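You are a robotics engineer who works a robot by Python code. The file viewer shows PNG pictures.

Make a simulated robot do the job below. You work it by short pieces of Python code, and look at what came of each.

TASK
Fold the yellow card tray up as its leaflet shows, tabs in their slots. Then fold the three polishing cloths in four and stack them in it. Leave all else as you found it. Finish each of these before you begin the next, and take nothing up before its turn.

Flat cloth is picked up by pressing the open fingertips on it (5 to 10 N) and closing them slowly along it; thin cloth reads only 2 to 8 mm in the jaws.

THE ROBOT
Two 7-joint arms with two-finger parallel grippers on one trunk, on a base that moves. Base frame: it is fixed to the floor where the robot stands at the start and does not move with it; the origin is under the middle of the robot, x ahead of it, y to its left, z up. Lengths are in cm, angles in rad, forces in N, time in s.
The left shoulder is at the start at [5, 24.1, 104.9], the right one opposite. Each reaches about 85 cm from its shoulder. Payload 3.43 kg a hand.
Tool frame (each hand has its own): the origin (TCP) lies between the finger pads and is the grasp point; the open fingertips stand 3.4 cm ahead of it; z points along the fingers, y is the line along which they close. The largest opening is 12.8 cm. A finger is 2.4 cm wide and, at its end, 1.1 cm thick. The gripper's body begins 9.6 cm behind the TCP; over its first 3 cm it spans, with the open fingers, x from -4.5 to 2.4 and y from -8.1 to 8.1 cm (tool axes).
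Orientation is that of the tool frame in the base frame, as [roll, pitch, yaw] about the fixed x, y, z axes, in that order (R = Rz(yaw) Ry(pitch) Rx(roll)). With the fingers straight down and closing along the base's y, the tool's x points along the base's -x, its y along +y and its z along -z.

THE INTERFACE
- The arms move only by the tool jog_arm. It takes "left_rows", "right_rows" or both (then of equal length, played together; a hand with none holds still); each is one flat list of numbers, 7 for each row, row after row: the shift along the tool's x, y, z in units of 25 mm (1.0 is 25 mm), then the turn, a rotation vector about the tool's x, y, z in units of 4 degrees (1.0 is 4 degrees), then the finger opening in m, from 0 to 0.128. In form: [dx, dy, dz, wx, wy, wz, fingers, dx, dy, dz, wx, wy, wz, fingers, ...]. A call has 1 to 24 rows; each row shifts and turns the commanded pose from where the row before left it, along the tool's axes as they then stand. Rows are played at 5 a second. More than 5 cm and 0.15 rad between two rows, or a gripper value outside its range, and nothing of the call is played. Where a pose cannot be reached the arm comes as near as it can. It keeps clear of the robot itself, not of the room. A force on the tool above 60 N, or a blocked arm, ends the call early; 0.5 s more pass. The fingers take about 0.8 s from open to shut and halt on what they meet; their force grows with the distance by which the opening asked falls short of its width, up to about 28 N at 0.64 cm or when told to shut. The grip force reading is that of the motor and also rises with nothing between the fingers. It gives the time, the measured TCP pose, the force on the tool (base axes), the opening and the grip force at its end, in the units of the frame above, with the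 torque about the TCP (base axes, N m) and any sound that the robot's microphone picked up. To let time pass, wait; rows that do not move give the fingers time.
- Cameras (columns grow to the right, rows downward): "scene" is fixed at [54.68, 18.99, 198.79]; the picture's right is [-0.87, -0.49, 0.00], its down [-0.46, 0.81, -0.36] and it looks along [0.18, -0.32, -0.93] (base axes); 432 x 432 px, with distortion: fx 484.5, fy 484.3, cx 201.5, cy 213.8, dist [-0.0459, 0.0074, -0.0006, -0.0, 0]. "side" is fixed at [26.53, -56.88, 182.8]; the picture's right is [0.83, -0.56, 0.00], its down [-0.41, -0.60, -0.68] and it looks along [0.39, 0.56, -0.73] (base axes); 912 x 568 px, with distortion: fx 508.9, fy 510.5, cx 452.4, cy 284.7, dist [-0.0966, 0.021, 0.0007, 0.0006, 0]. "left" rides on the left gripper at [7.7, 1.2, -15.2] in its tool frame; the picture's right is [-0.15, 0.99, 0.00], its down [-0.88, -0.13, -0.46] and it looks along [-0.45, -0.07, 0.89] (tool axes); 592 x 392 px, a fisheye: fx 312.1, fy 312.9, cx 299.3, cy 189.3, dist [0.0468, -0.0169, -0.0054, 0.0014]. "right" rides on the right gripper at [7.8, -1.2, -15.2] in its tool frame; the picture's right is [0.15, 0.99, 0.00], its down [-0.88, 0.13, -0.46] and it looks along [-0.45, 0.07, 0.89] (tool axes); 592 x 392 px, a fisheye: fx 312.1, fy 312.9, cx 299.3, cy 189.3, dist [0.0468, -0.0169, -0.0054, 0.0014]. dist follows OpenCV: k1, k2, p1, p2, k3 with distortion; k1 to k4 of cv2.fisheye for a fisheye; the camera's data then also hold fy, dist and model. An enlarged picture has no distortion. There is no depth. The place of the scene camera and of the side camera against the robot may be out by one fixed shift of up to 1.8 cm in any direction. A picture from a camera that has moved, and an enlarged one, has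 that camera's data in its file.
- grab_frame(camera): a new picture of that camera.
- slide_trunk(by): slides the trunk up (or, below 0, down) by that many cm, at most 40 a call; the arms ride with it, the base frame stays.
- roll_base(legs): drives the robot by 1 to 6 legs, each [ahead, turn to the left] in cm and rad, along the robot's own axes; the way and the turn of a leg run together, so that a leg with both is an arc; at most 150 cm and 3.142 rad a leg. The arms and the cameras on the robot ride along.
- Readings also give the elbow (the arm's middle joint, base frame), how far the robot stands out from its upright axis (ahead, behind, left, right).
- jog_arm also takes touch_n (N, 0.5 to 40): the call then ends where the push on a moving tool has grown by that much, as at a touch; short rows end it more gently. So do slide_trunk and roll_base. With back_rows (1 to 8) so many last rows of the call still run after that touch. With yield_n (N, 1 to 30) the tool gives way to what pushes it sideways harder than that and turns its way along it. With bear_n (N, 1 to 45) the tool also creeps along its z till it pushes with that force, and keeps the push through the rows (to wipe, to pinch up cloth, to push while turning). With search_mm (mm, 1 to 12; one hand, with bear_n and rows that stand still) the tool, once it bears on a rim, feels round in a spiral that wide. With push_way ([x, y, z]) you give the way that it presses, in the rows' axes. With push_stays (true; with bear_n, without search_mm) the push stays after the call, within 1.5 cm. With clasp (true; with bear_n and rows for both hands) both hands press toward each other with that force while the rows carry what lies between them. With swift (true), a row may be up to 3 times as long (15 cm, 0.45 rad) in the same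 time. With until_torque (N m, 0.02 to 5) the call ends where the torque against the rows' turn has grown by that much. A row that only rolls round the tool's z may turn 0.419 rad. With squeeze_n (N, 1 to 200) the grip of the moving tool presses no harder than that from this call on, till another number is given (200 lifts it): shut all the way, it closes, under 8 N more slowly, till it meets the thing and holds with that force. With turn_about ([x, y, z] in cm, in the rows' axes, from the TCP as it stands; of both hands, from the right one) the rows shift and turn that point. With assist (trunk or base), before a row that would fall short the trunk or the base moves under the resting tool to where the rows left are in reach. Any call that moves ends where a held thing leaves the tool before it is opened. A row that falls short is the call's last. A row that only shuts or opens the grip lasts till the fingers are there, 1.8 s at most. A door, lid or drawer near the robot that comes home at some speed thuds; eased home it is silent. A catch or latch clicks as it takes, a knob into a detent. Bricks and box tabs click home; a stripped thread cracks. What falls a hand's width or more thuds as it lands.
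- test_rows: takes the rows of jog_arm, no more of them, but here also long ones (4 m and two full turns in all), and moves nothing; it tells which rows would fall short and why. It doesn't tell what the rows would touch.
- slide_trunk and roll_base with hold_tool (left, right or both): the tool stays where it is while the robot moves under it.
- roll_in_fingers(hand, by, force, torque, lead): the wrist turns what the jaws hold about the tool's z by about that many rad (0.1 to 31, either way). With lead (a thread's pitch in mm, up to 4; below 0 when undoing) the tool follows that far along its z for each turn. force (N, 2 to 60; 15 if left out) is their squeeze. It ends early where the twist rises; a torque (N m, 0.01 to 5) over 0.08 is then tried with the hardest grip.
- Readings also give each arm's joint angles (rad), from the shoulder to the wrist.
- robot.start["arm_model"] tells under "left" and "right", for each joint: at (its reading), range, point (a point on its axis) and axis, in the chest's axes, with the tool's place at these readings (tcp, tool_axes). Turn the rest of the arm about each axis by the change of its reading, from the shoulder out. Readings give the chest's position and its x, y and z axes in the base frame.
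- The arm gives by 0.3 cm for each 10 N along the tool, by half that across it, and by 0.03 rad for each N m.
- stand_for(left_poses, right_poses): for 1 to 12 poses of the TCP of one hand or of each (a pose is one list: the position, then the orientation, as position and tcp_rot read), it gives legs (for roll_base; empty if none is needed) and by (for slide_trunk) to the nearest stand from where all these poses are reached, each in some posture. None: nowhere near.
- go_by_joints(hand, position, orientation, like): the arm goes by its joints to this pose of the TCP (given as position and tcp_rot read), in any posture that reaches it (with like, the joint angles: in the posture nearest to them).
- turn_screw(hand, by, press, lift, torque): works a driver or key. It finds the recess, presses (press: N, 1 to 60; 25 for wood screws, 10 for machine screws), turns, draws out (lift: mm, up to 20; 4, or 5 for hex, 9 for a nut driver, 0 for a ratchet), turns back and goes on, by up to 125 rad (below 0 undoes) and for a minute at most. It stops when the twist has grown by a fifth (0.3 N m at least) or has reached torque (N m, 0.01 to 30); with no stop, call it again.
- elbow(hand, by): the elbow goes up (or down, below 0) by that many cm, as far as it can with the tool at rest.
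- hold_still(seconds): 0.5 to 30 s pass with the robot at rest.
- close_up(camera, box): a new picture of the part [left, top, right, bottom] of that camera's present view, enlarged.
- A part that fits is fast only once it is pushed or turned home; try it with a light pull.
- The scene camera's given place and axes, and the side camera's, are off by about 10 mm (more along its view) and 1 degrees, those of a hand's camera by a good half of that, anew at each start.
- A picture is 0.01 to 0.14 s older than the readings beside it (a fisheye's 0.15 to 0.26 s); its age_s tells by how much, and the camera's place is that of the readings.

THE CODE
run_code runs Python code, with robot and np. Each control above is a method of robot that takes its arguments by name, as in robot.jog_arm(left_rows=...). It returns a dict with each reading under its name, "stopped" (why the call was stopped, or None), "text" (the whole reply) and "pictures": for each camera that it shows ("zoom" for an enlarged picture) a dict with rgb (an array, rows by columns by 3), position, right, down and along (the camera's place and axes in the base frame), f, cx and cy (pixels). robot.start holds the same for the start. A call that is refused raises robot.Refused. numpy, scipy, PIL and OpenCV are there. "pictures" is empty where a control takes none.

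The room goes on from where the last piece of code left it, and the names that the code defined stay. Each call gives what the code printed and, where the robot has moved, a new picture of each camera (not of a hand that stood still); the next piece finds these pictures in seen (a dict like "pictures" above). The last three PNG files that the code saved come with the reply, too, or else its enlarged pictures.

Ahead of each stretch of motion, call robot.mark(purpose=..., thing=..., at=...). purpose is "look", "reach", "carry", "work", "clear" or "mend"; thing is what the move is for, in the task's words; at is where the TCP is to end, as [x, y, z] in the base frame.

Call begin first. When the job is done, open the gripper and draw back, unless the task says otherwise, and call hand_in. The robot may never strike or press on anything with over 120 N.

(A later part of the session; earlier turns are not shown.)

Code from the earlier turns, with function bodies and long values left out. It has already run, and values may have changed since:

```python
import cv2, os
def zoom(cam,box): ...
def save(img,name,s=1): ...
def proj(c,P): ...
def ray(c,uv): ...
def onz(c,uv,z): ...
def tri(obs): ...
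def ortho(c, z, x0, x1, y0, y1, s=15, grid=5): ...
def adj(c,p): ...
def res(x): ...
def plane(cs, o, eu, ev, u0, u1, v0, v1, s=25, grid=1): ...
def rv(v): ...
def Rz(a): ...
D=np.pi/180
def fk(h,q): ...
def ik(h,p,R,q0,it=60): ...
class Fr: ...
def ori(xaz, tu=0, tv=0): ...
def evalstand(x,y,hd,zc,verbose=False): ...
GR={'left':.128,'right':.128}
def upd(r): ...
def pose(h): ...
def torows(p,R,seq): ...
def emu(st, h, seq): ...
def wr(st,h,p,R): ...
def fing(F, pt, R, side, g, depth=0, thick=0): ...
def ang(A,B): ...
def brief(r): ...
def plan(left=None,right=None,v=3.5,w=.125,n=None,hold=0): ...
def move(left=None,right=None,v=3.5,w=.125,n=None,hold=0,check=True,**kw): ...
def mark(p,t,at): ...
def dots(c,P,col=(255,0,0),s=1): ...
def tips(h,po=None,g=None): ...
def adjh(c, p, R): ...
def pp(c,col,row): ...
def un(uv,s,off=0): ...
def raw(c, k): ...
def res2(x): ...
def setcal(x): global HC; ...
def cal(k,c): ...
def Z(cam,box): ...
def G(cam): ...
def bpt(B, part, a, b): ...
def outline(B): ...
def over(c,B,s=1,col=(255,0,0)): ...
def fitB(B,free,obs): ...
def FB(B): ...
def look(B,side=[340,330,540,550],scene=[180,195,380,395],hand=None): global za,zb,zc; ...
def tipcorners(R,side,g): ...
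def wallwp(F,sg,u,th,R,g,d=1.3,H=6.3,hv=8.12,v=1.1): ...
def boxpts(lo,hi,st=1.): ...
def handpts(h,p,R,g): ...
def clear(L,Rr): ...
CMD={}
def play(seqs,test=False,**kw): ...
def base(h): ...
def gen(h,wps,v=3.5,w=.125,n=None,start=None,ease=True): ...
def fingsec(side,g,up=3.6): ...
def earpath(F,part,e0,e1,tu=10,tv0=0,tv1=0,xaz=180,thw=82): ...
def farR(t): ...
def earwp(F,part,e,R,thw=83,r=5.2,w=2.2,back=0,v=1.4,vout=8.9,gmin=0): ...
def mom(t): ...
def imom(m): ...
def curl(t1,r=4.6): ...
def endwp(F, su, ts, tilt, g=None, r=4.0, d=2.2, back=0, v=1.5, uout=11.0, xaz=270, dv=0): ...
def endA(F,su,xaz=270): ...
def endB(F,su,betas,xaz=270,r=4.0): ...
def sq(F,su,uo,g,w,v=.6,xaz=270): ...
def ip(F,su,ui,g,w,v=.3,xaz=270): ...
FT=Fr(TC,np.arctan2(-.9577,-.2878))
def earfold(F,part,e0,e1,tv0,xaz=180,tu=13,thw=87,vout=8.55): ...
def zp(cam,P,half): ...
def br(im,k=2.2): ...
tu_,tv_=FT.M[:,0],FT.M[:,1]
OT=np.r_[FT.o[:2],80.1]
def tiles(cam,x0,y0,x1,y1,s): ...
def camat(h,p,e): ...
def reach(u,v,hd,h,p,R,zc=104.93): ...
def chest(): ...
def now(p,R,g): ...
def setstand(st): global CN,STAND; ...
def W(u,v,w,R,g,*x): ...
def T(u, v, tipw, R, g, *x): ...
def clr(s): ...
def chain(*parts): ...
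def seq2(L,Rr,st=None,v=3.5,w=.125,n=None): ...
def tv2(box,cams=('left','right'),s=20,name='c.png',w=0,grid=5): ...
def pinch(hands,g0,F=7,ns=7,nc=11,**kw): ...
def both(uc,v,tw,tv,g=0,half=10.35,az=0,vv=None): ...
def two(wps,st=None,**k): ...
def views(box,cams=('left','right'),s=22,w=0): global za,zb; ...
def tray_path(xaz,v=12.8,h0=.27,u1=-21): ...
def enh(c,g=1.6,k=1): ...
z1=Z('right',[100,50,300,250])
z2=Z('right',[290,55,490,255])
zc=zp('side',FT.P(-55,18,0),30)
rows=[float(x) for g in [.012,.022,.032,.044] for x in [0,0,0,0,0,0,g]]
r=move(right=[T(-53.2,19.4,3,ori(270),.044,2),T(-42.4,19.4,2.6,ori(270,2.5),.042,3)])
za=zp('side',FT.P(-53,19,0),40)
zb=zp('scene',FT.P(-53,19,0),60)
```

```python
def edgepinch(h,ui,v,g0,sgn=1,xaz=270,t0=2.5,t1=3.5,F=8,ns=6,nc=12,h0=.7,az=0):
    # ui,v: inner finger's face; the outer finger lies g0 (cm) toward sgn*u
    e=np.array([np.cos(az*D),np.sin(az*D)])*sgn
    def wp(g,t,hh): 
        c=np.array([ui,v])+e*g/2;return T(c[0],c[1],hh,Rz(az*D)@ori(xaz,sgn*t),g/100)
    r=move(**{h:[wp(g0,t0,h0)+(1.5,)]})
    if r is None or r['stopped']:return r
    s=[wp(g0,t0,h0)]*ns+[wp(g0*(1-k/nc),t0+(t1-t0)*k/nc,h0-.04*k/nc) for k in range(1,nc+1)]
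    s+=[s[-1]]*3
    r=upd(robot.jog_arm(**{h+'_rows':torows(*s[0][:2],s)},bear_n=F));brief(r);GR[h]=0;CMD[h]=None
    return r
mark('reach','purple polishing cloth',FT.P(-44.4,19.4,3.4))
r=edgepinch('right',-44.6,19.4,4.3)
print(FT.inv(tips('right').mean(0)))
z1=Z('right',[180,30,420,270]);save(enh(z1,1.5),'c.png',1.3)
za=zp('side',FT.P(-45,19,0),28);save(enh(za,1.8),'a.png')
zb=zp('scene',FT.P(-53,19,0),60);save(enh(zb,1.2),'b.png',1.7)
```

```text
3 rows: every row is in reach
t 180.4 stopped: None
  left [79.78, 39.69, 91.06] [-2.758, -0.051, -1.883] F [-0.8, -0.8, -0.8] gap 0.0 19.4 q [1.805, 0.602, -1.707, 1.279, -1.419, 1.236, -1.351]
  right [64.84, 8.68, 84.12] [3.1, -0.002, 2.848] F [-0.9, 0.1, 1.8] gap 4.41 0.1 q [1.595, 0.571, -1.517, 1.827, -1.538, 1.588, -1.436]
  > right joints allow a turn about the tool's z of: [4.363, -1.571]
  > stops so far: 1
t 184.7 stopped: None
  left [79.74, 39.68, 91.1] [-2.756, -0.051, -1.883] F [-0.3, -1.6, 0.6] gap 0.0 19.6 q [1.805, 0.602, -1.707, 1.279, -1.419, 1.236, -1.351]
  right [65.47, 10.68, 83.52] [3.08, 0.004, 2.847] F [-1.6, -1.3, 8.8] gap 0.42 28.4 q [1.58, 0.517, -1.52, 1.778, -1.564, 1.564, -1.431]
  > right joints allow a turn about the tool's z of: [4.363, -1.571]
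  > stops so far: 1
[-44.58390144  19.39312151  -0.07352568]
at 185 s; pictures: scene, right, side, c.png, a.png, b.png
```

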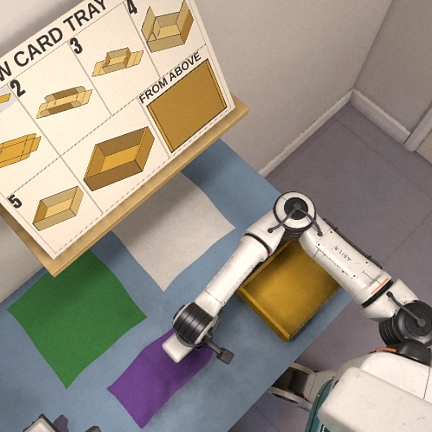

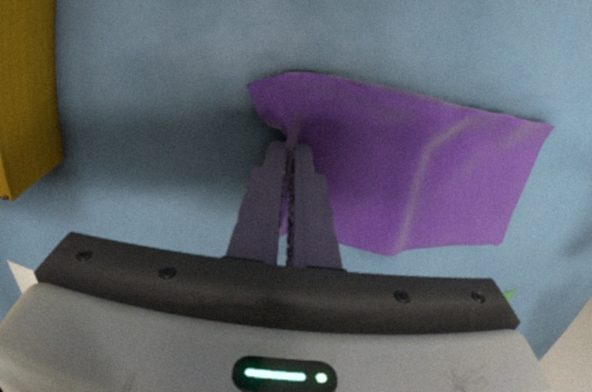

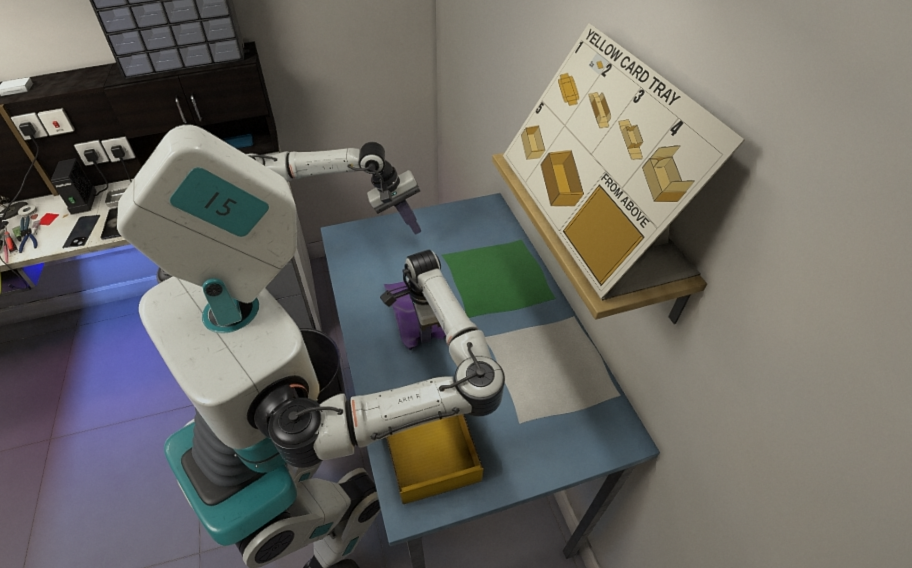

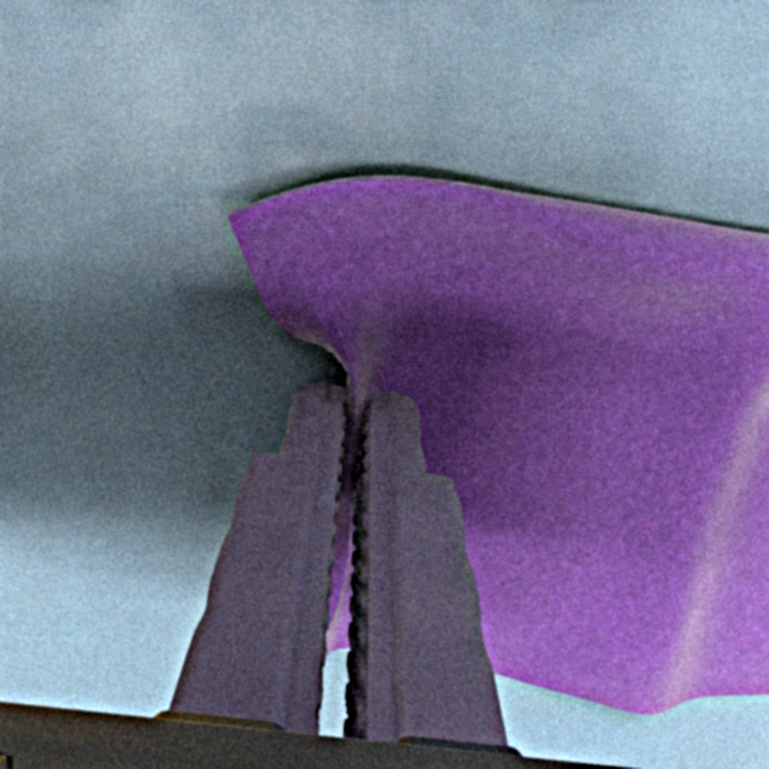

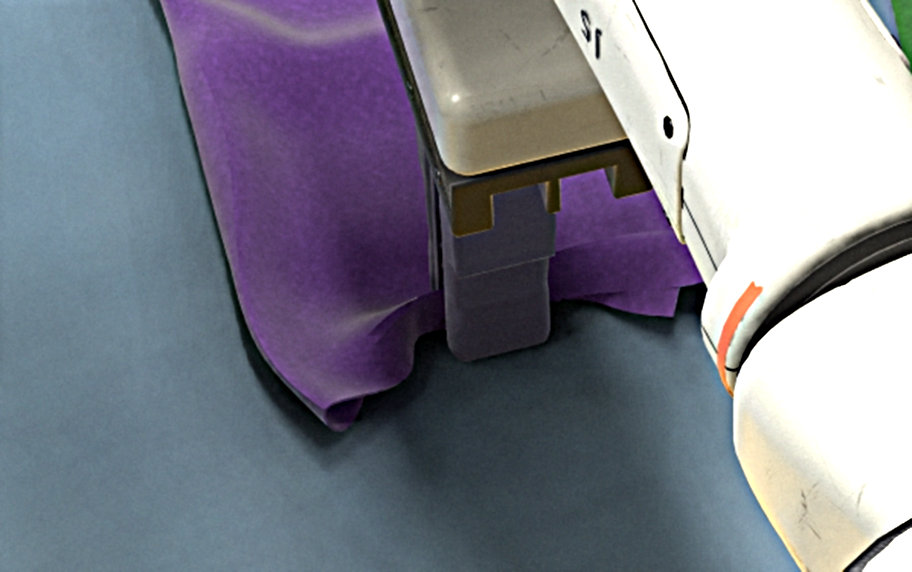

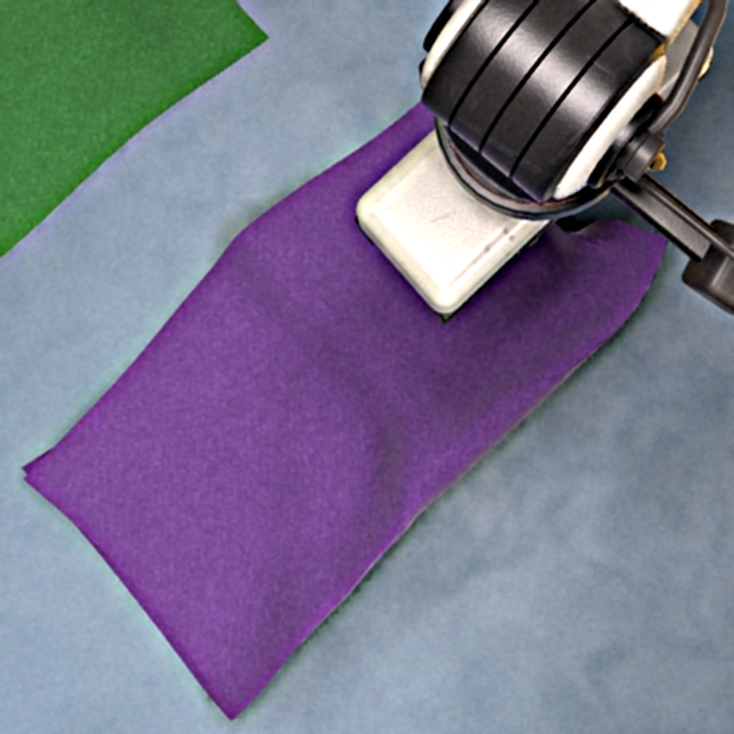

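```python
mark('work','purple polishing cloth',FT.P(-44,19.4,11.5))
r=move(right=[T(-44,19.4,1.2,ori(270,5),0,1),T(-39,19.4,2.5,ori(270,8),0,2),T(-35.3,19.4,3.8,ori(270,8),0,1.8),T(-37,19.4,6.2,ori(270,3),0,1.6),T(-40,19.4,7.8,ori(270,-3),0,1.6),T(-44,19.4,8.3,ori(270,-9),0,1.6)])
def snap(P,hs=32,hc=55,hand='right',box=[150,10,450,290]):
    global za,zb,z1
    za=zp('side',P,hs);save(enh(za,1.7,.7),'a.png')
    zb=zp('scene',P,hc);save(enh(zb,1.15,.7),'b.png',1.7)
    if hand: z1=Z(hand,box);save(enh(z1,1.4,.7),'c.png',1.3)
snap(FT.P(-47,19,3))
```

```text
15 rows: every row is in reach
t 188.1 stopped: None
  left [79.77, 39.69, 91.0] [-2.758, -0.051, -1.883] F [-0.4, -0.9, -1.8] gap 0.0 19.9 q [1.803, 0.602, -1.707, 1.281, -1.419, 1.236, -1.351]
  right [65.56, 10.81, 91.25] [-2.985, -0.003, 2.85] F [-2.8, 0.6, 0.0] gap 0.42 28.1 q [1.84, 0.333, -1.627, 1.546, -1.302, 1.766, -1.487]
  > right joints allow a turn about the tool's z of: [4.887, -1.396]
  > stops so far: 1
at 188 s; pictures: scene, right, side, a.png, b.png, c.png
```

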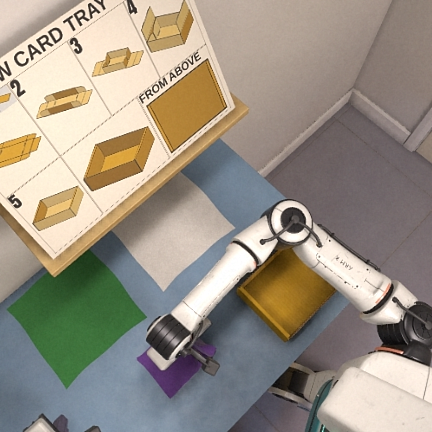

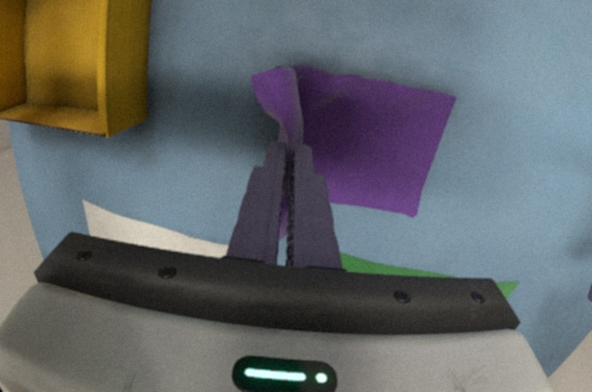

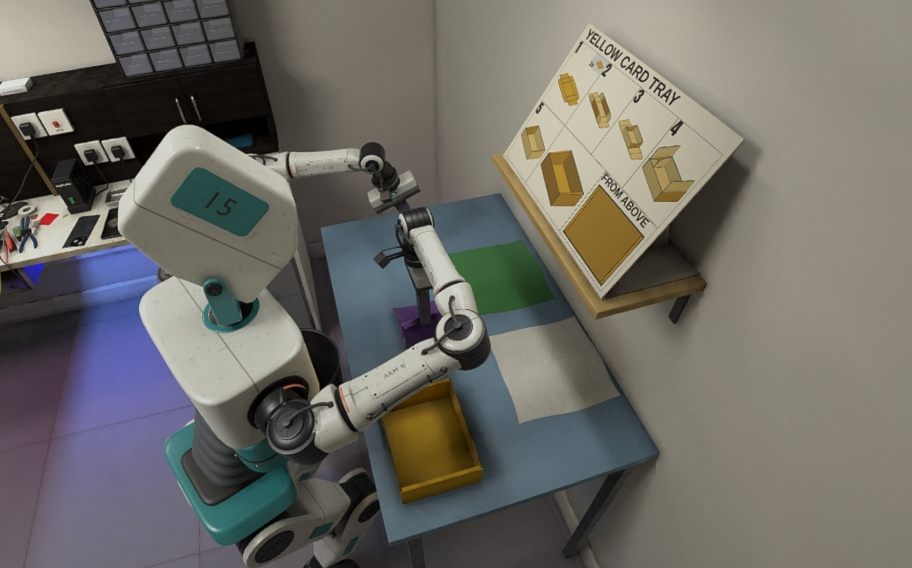

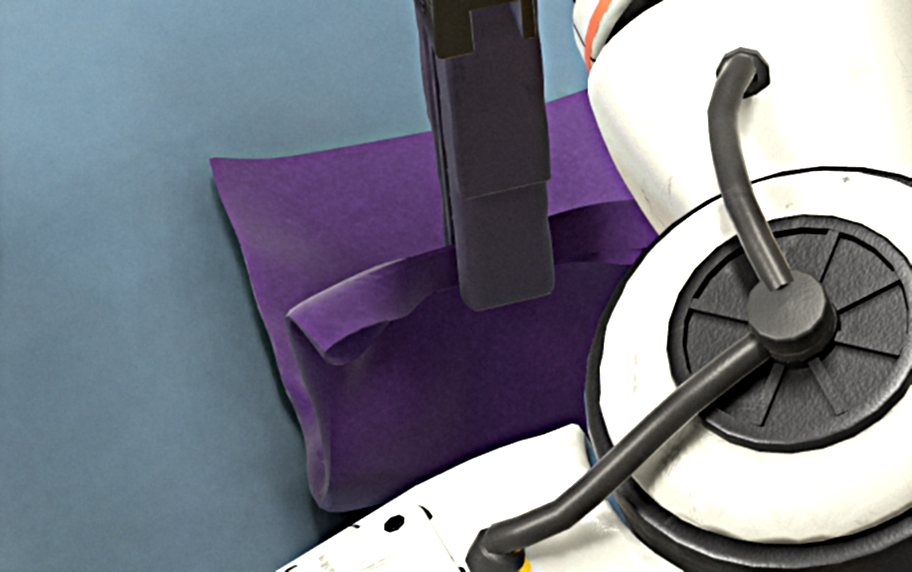

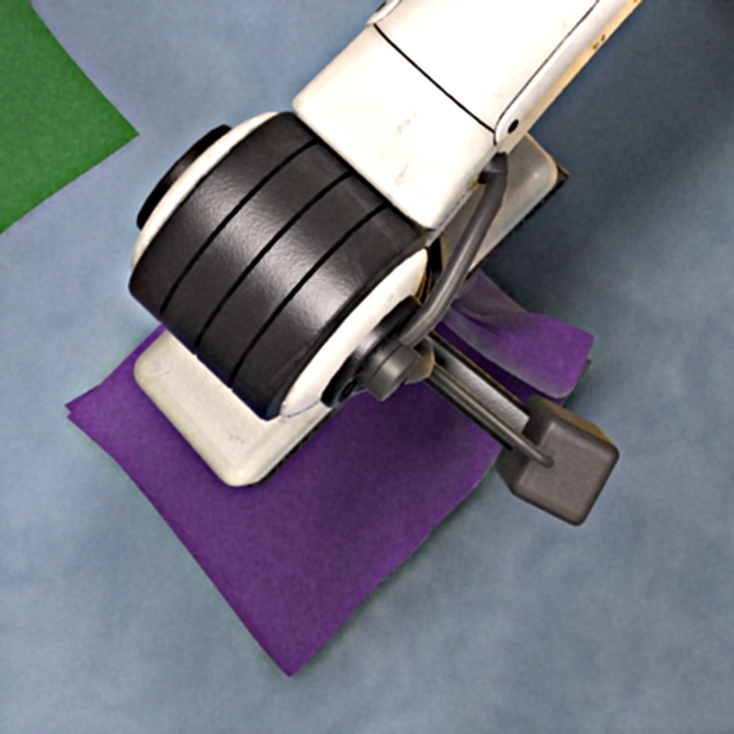

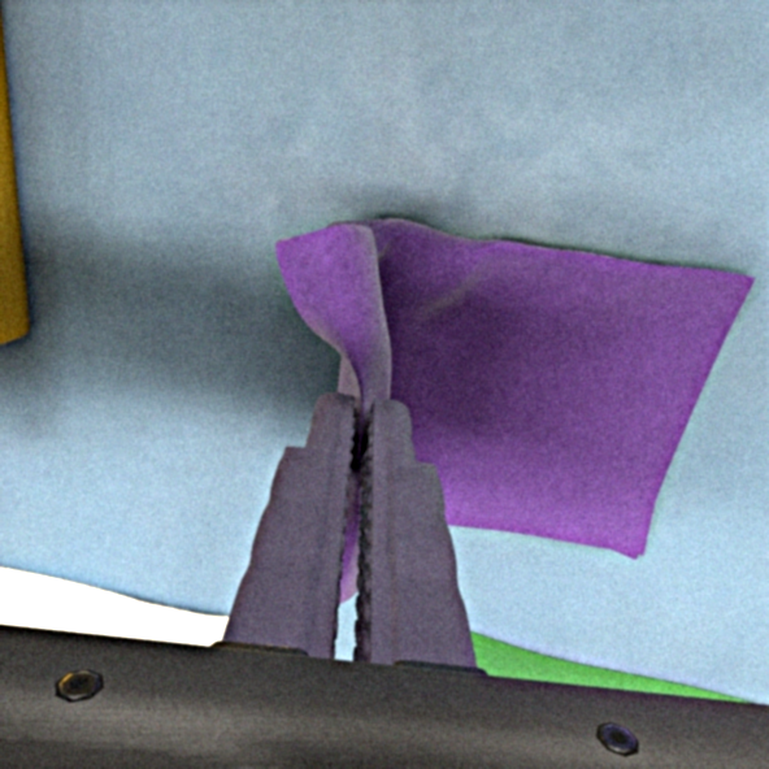

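```python
tv2((-60,-34,9,30),cams=('right',zb),grid=1,s=30)
for tl in(-25,-35):
    s=gen('right',[T(-48,19.4,6.3,ori(270,tl*.6),0),T(-51.3,19.4,2,ori(270,tl),0),T(-55,19.4,2.5,ori(270,tl),0.03)]);play({'right':s},test=True)
    print(clear(pose('left')+(0,),s[-1]))
```

```text
6 rows: right hand would fall short: row 5, 6 (row 5: the arm would meet the other arm; short by 1.0 cm and 0.0 rad; no clear posture reaches the last pose from here; it does with the base 10.0 cm ahead and 0.0 to the left; it does with the tool turned by [0.244, -0.07, 0.0] rad about the base axes; with assist the robot looks for a place from which the rows are in reach)
0.2
6 rows: right hand would fall short: row 4, 5, 6 (row 4: the arm would meet the robot's body; short by 1.0 cm and 0.035 rad; no clear posture reaches the last pose from here; it does with the base 20.0 cm ahead and 0.0 to the left; it does with the tool turned by [0.506, -0.157, 0.0] rad about the base axes; with assist the robot looks for a place from which the rows are in reach)
0.1
at 188 s; pictures: scene, side, c.png
```

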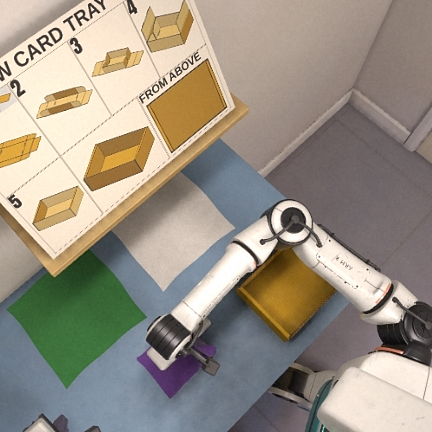

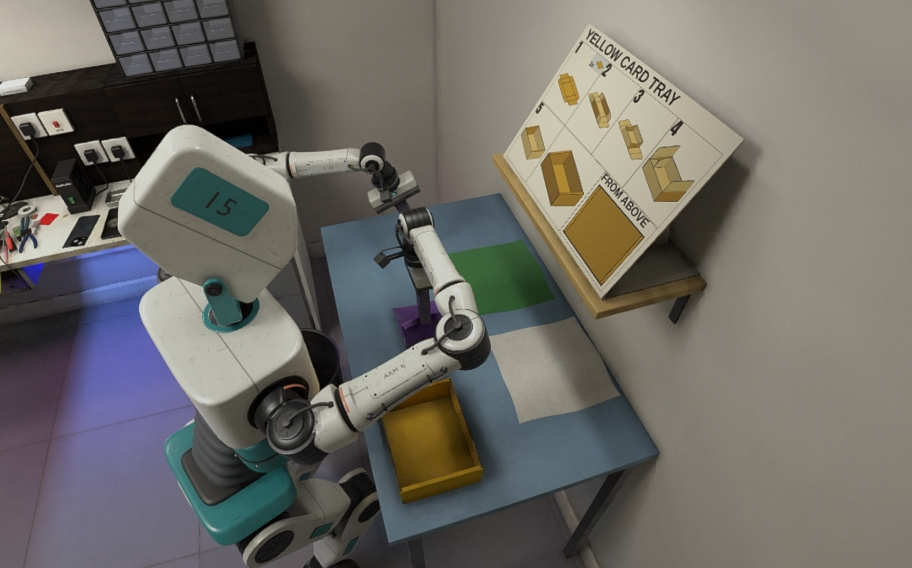

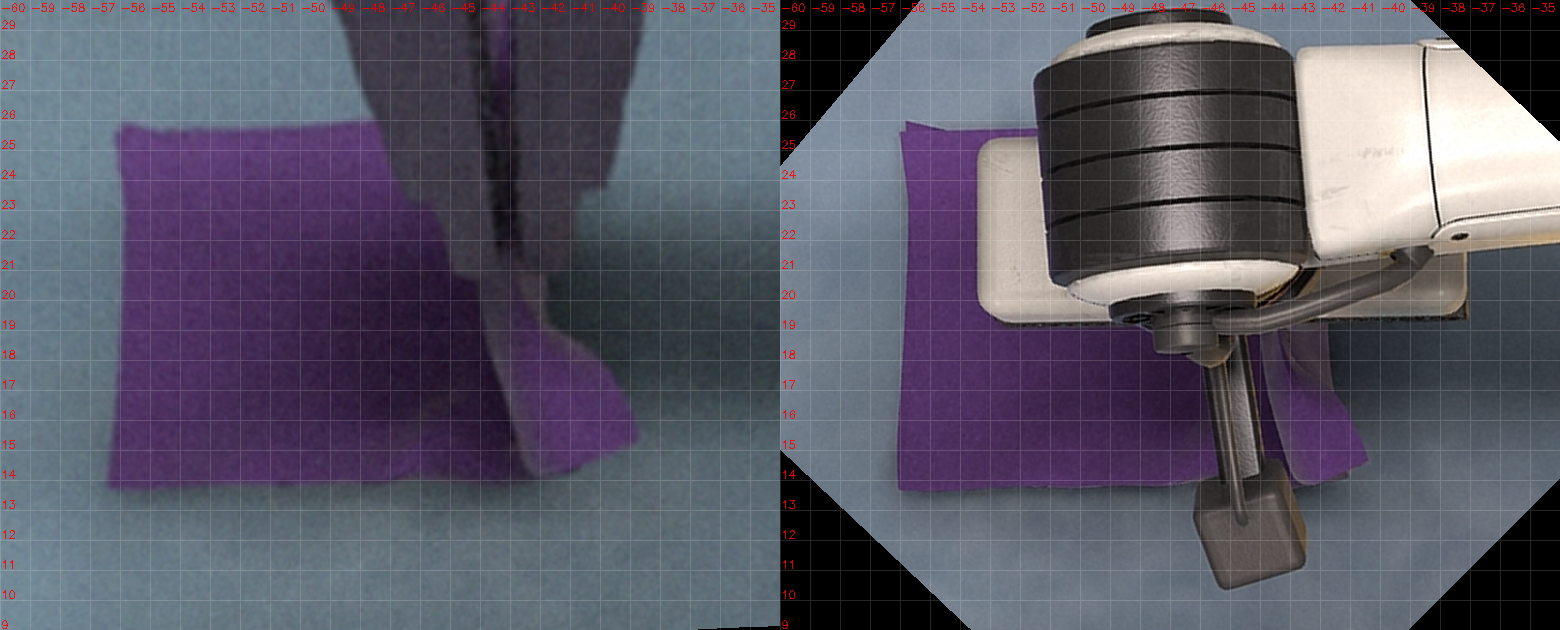

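```python
A=seq2([T(-86,25,8,ori(0,-5,-22),.0,2.5)],[T(-48,19.5,7,ori(270,-15),0,1.5),T(-51,19.5,4.2,ori(270,-21),0,1.5),T(-52.2,19.5,1.9,ori(270,-25),0,1.2)])
E=seq2([T(-86,25,8,ori(0,-5,-22),.0)],[T(-56.5,19.5,2.6,ori(270,-20),.028)],st=A)
print(clr(chain(A,E)));play(chain(A,E),test=True)
mark('work','purple polishing cloth',A['right'][-1][0])
if play(A,test=True): r=play(A)
snap(FT.P(-50,19,1))
```

```text
[12.4, 12.0, 11.5, 11.0, 10.8, 10.3, 9.3, 9.0, 8.8, 8.8, 8.3, 7.5, 7.1]
13 rows: right hand would fall short: row 12, 13 (row 12: the arm would meet the robot's body; short by 1.0 cm and 0.017 rad; no clear posture reaches the last pose from here; it does with the base 10.0 cm ahead and 0.0 to the left; it does with the tool turned by [0.244, -0.07, 0.0] rad about the base axes; with assist the robot looks for a place from which the rows are in reach)
10 rows: every row is in reach
t 190.6 stopped: None
  left [81.61, 49.56, 91.22] [-2.754, -0.08, -1.894] F [1.3, -2.7, -1.6] gap 0.0 19.5 q [1.752, 0.646, -1.651, 0.986, -1.337, 1.302, -1.702]
  right [68.26, 19.51, 85.0] [-2.702, -0.002, 2.854] F [-0.2, -0.7, 0.0] gap 0.42 27.8 q [1.712, -0.251, -1.841, 0.745, -1.325, 1.902, -1.749]
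  > left joints allow a turn about the tool's z of: [1.222, -4.712]
  > right joints allow a turn about the tool's z of: [4.363, -1.222]
  > stops so far: 1
at 191 s; pictures: scene, right, left, side, a.png, b.png, c.png
```

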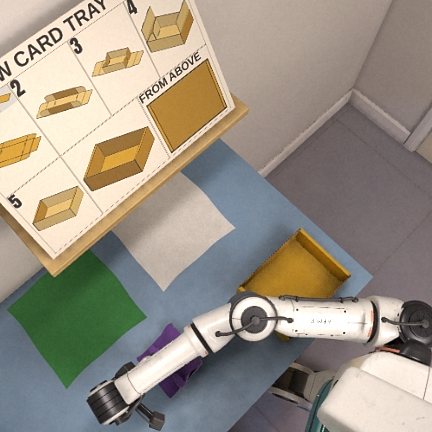

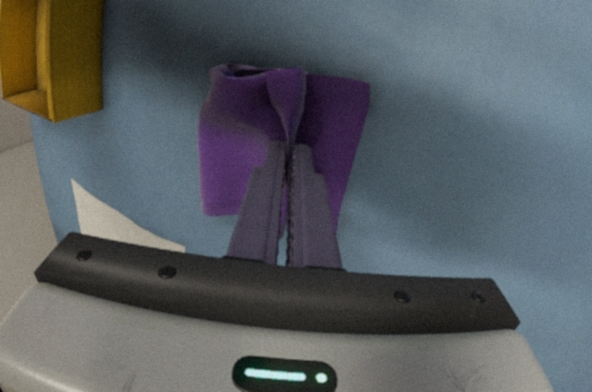

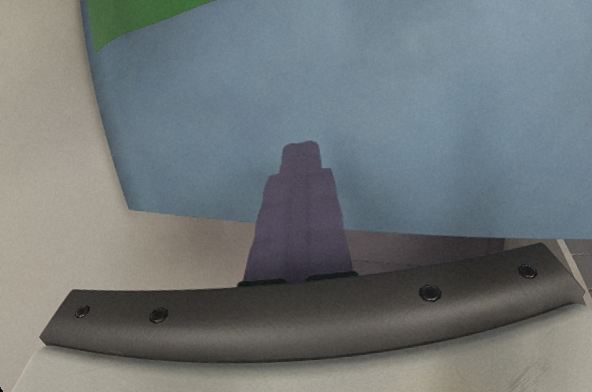

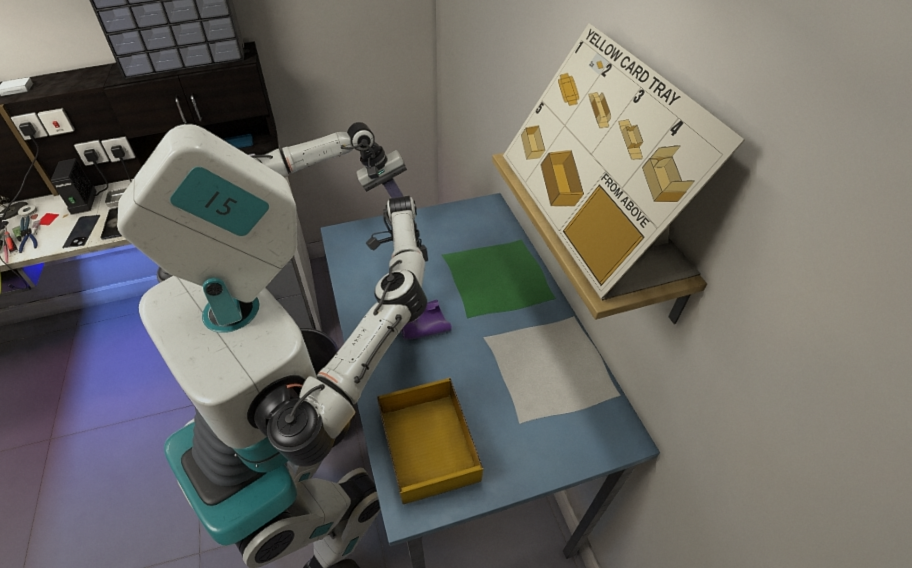

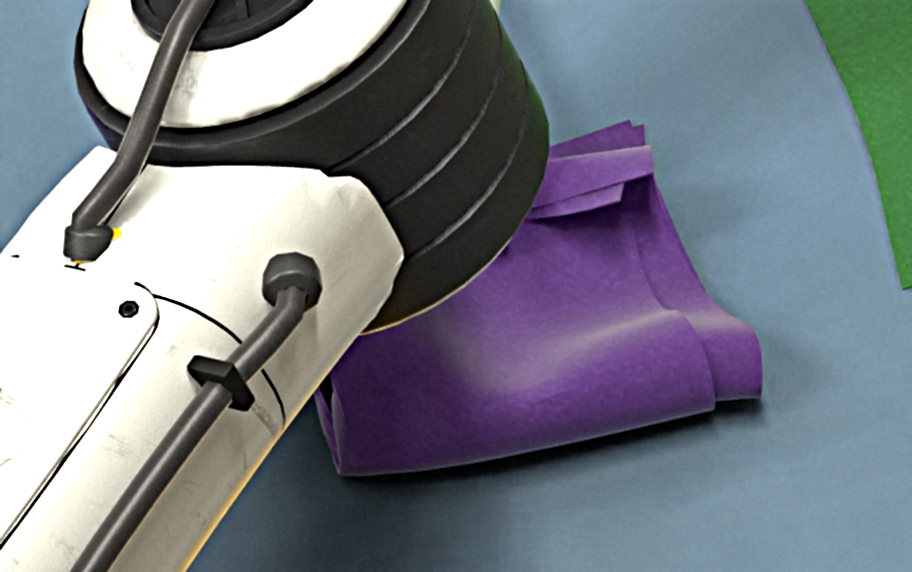

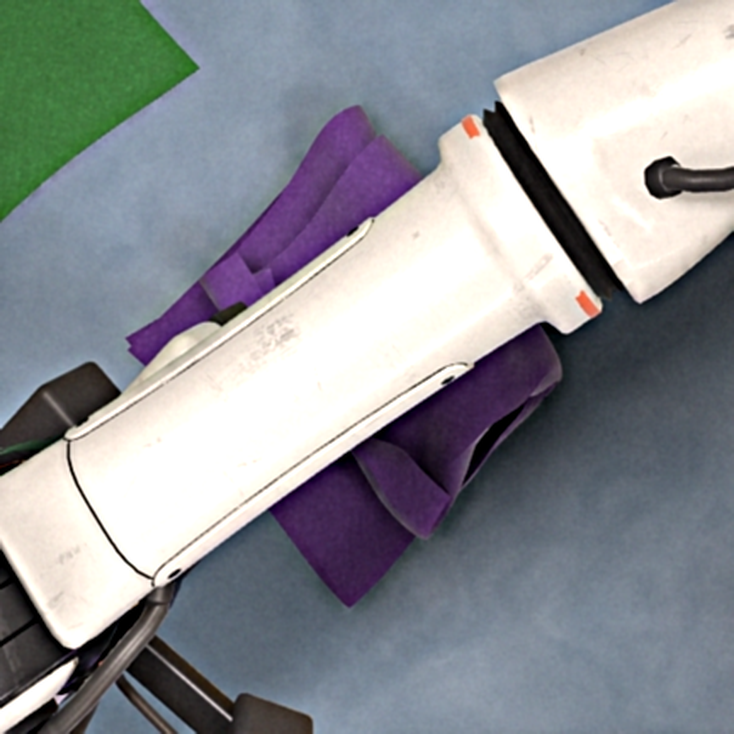

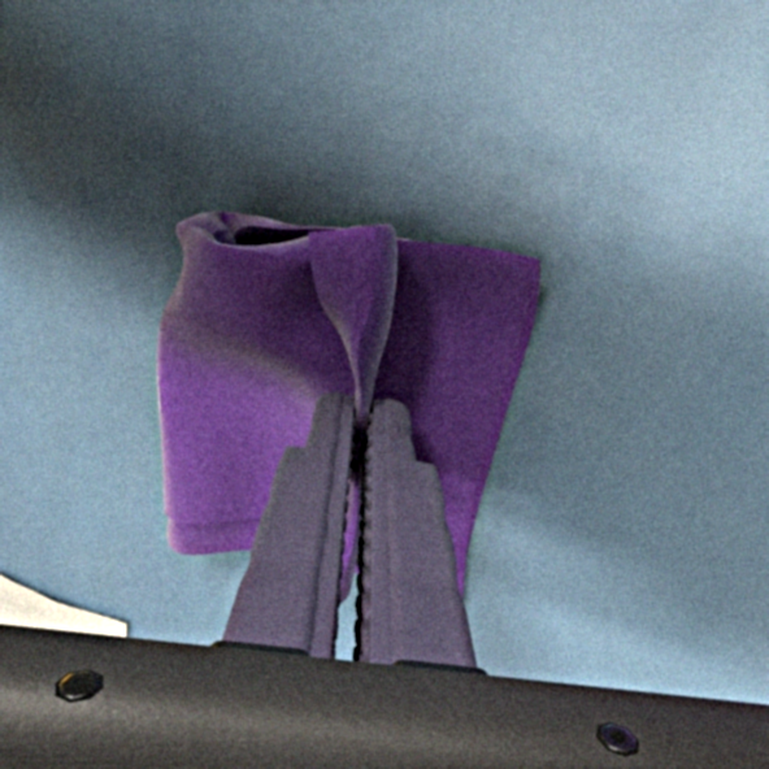

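```python
mark('clear','purple polishing cloth',FT.P(-55,19.5,9))
r=move(right=[T(-52.3,19.5,1.9,ori(270,-23),.03),T(-53,19.5,1.7,ori(270,-19),.036,.7),T(-56.8,19.5,1.7,ori(270,-4),.036,1.1),T(-56.5,19.5,5,ori(270,0),.04,1.6),T(-52,19.5,7,ori(270,1),.045,2)])
snap(FT.P(-50,19,1))
```

```text
10 rows: every row is in reach
t 193.2 stopped: None
  left [81.61, 49.56, 91.21] [-2.754, -0.079, -1.894] F [0.4, -3.5, -1.8] gap 0.0 19.3 q [1.752, 0.646, -1.653, 0.988, -1.337, 1.302, -1.702]
  right [67.73, 17.84, 90.46] [3.121, -0.002, 2.847] F [-1.8, 1.4, 0.9] gap 4.53 0.0 q [1.829, 0.23, -1.646, 1.422, -1.319, 1.573, -1.508]
  > right joints allow a turn about the tool's z of: [4.887, -1.396]
  > stops so far: 1
at 193 s; pictures: scene, right, side, a.png, b.png, c.png
```

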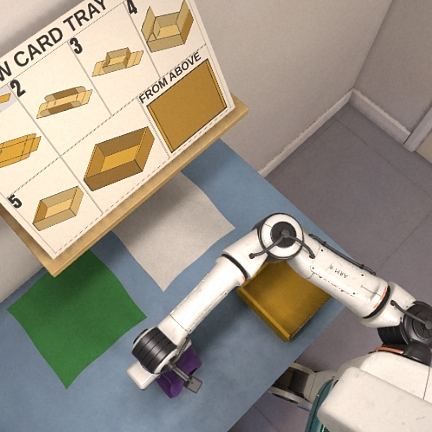

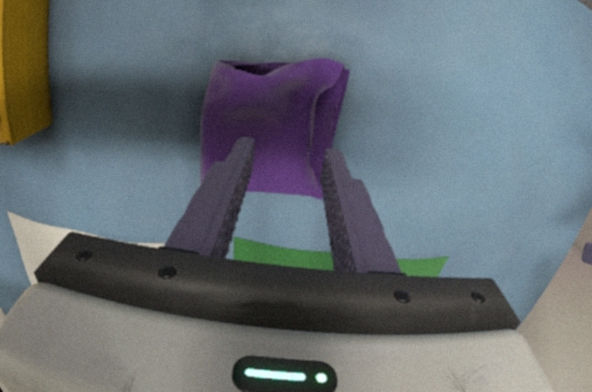

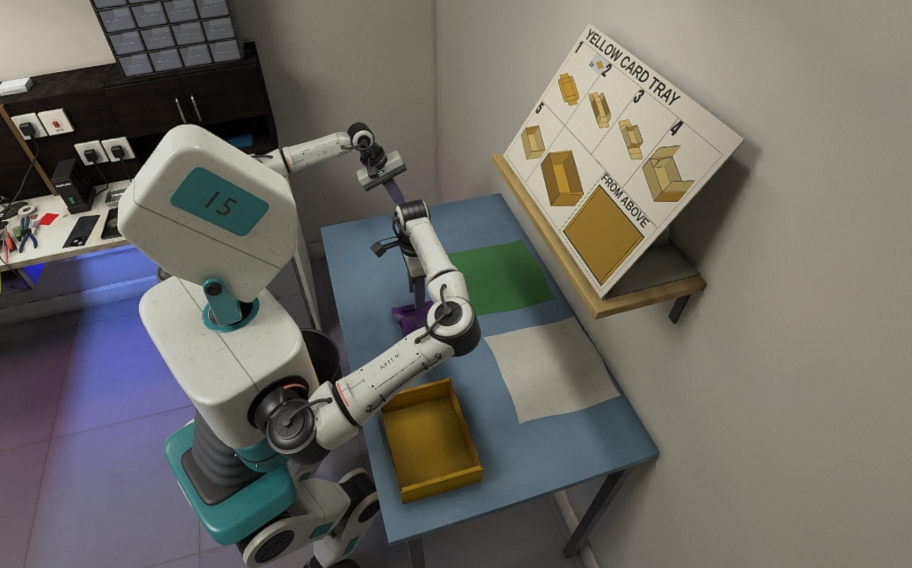

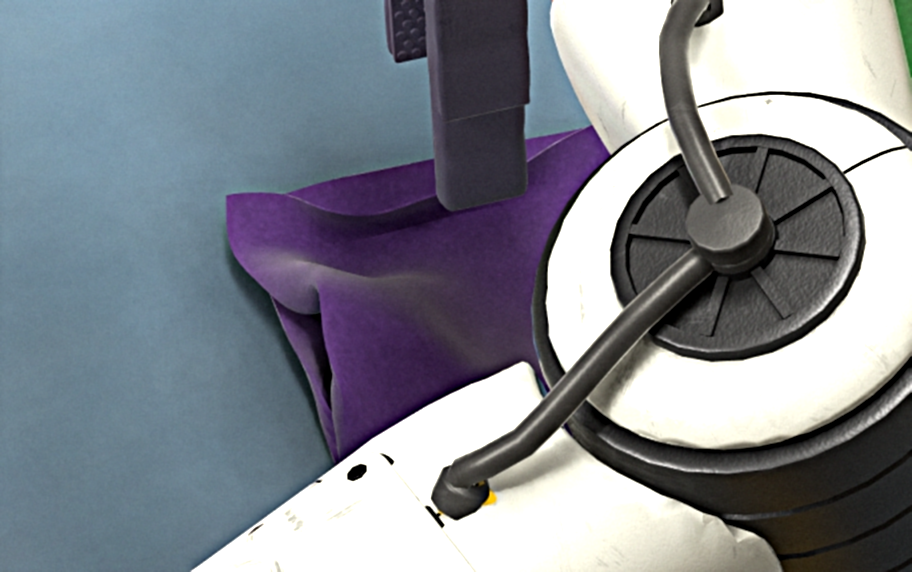

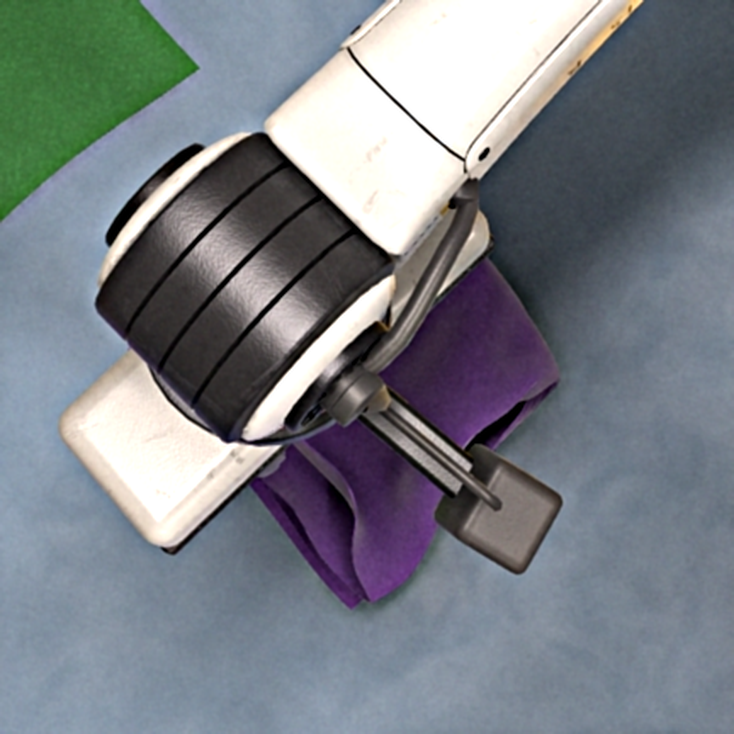

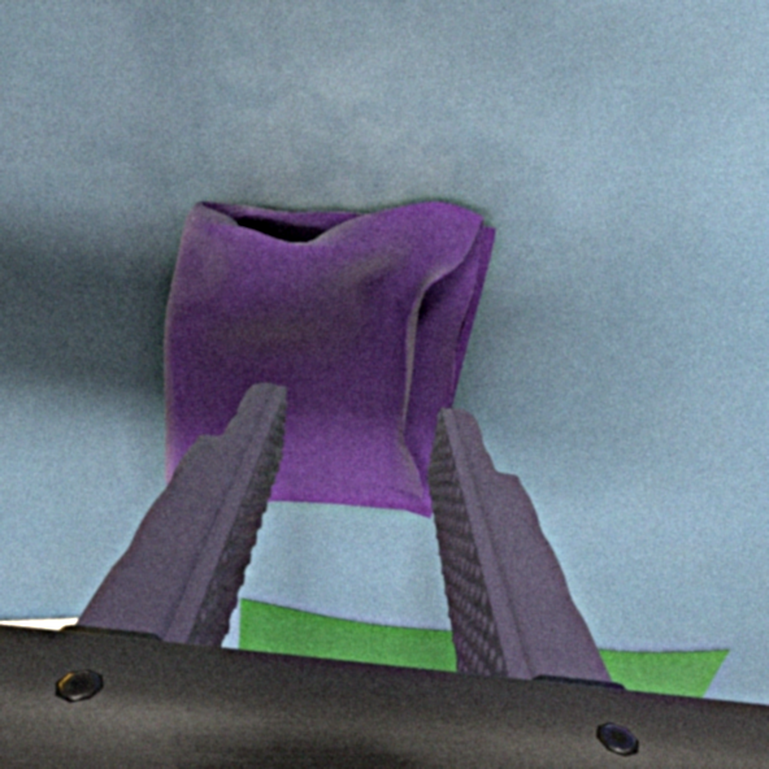

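```python
z1=Z('right',[180,40,380,240])
im=[plane(c,OT+[0,0,w],tu_,tv_,-59,-39,9,30,s=34,grid=1) for c,w in((z1,0.3),(zb,0.3))]
save(np.concatenate([enh(x,1.4,.5) for x in im],1),'c.png')
```

```text
at 193 s; pictures: c.png
```

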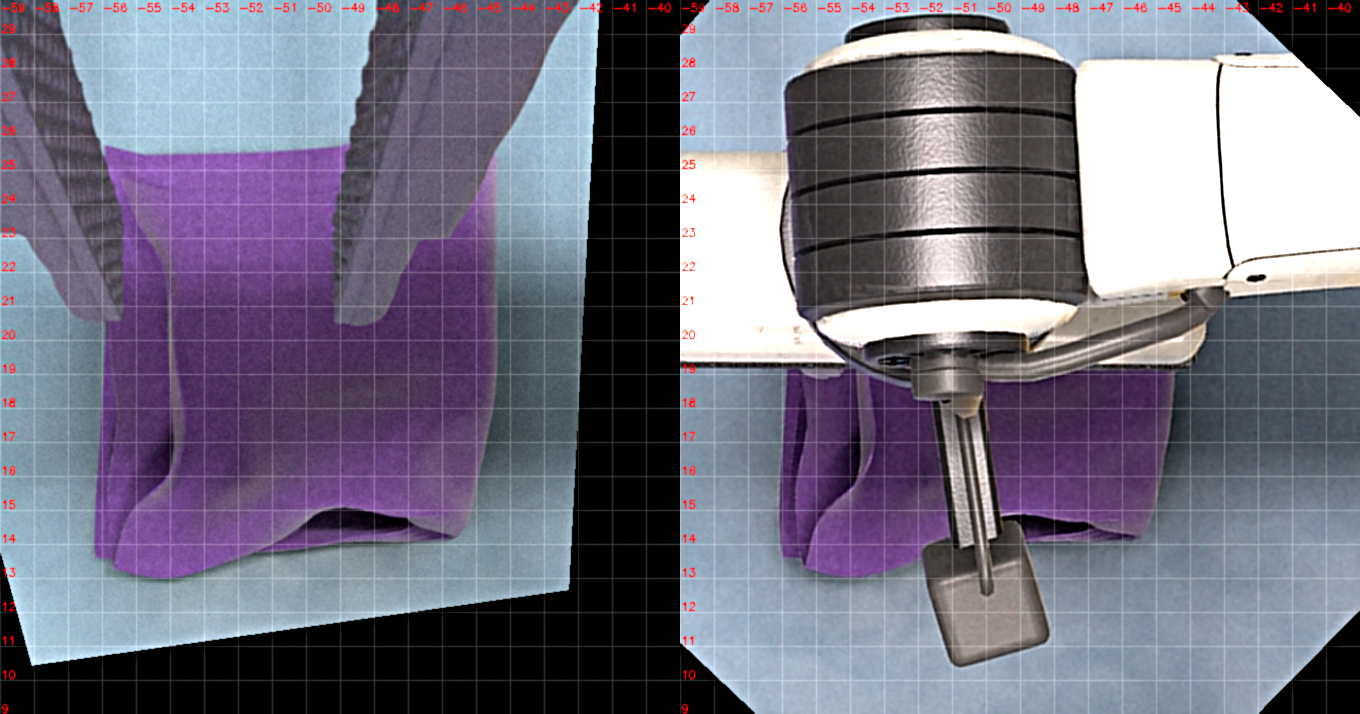

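```python
mark('reach','purple polishing cloth',FT.P(-47.5,19.5,3.6))
def edgepinch(h,ui,v,g0,sgn=1,xaz=270,t0=2.5,t1=3.5,F=8,ns=5,nc=12,h0=.7,az=0,via=()):
    e=np.array([np.cos(az*D),np.sin(az*D)])*sgn
    def wp(g,t,hh): 
        c=np.array([ui,v])+e*g/2;return T(c[0],c[1],hh,Rz(az*D)@ori(xaz,sgn*t),g/100)
    r=move(**{h:list(via)+[wp(g0,t0,h0+2.6)+(2.5,),wp(g0,t0,h0)+(1.5,)]})
    if r is None or r['stopped']:return r
    s=[wp(g0,t0,h0)]*ns+[wp(g0*(1-k/nc),t0+(t1-t0)*k/nc,h0-.04*k/nc) for k in range(1,nc+1)]
    s+=[s[-1]]*3
    r=upd(robot.jog_arm(**{h+'_rows':torows(*s[0][:2],s)},bear_n=F));brief(r);GR[h]=0;CMD[h]=None
    return r
r=edgepinch('right',-47.5,19.5,4.3,t0=4,t1=5,h0=.9,F=7)
print(FT.inv(tips('right').mean(0)))
snap(FT.P(-50,19,1))
```

```text
6 rows: every row is in reach
t 194.7 stopped: None
  left [81.62, 49.56, 91.22] [-2.754, -0.079, -1.894] F [-0.6, -2.9, -1.3] gap 0.0 19.2 q [1.754, 0.646, -1.651, 0.986, -1.337, 1.302, -1.702]
  right [65.86, 11.37, 84.28] [3.075, 0.002, 2.847] F [-0.1, -0.1, 1.8] gap 4.23 0.0 q [1.759, 0.489, -1.717, 1.752, -1.428, 1.419, -1.449]
  > right joints allow a turn about the tool's z of: [4.538, -1.571]
  > stops so far: 1
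t 199.2 stopped: None
  left [81.59, 49.55, 91.27] [-2.754, -0.079, -1.894] F [0.1, -2.5, -1.1] gap 0.0 19.1 q [1.754, 0.646, -1.651, 0.986, -1.337, 1.302, -1.702]
  right [66.47, 13.34, 83.85] [3.053, 0.005, 2.85] F [-2.9, -0.5, 7.7] gap 0.33 28.0 q [1.738, 0.44, -1.71, 1.7, -1.443, 1.398, -1.45]
  > right joints allow a turn about the tool's z of: [4.538, -1.571]
  > stops so far: 1
[-47.51073883  19.58797253   0.26337633]
at 199 s; pictures: scene, right, side, a.png, b.png, c.png
```

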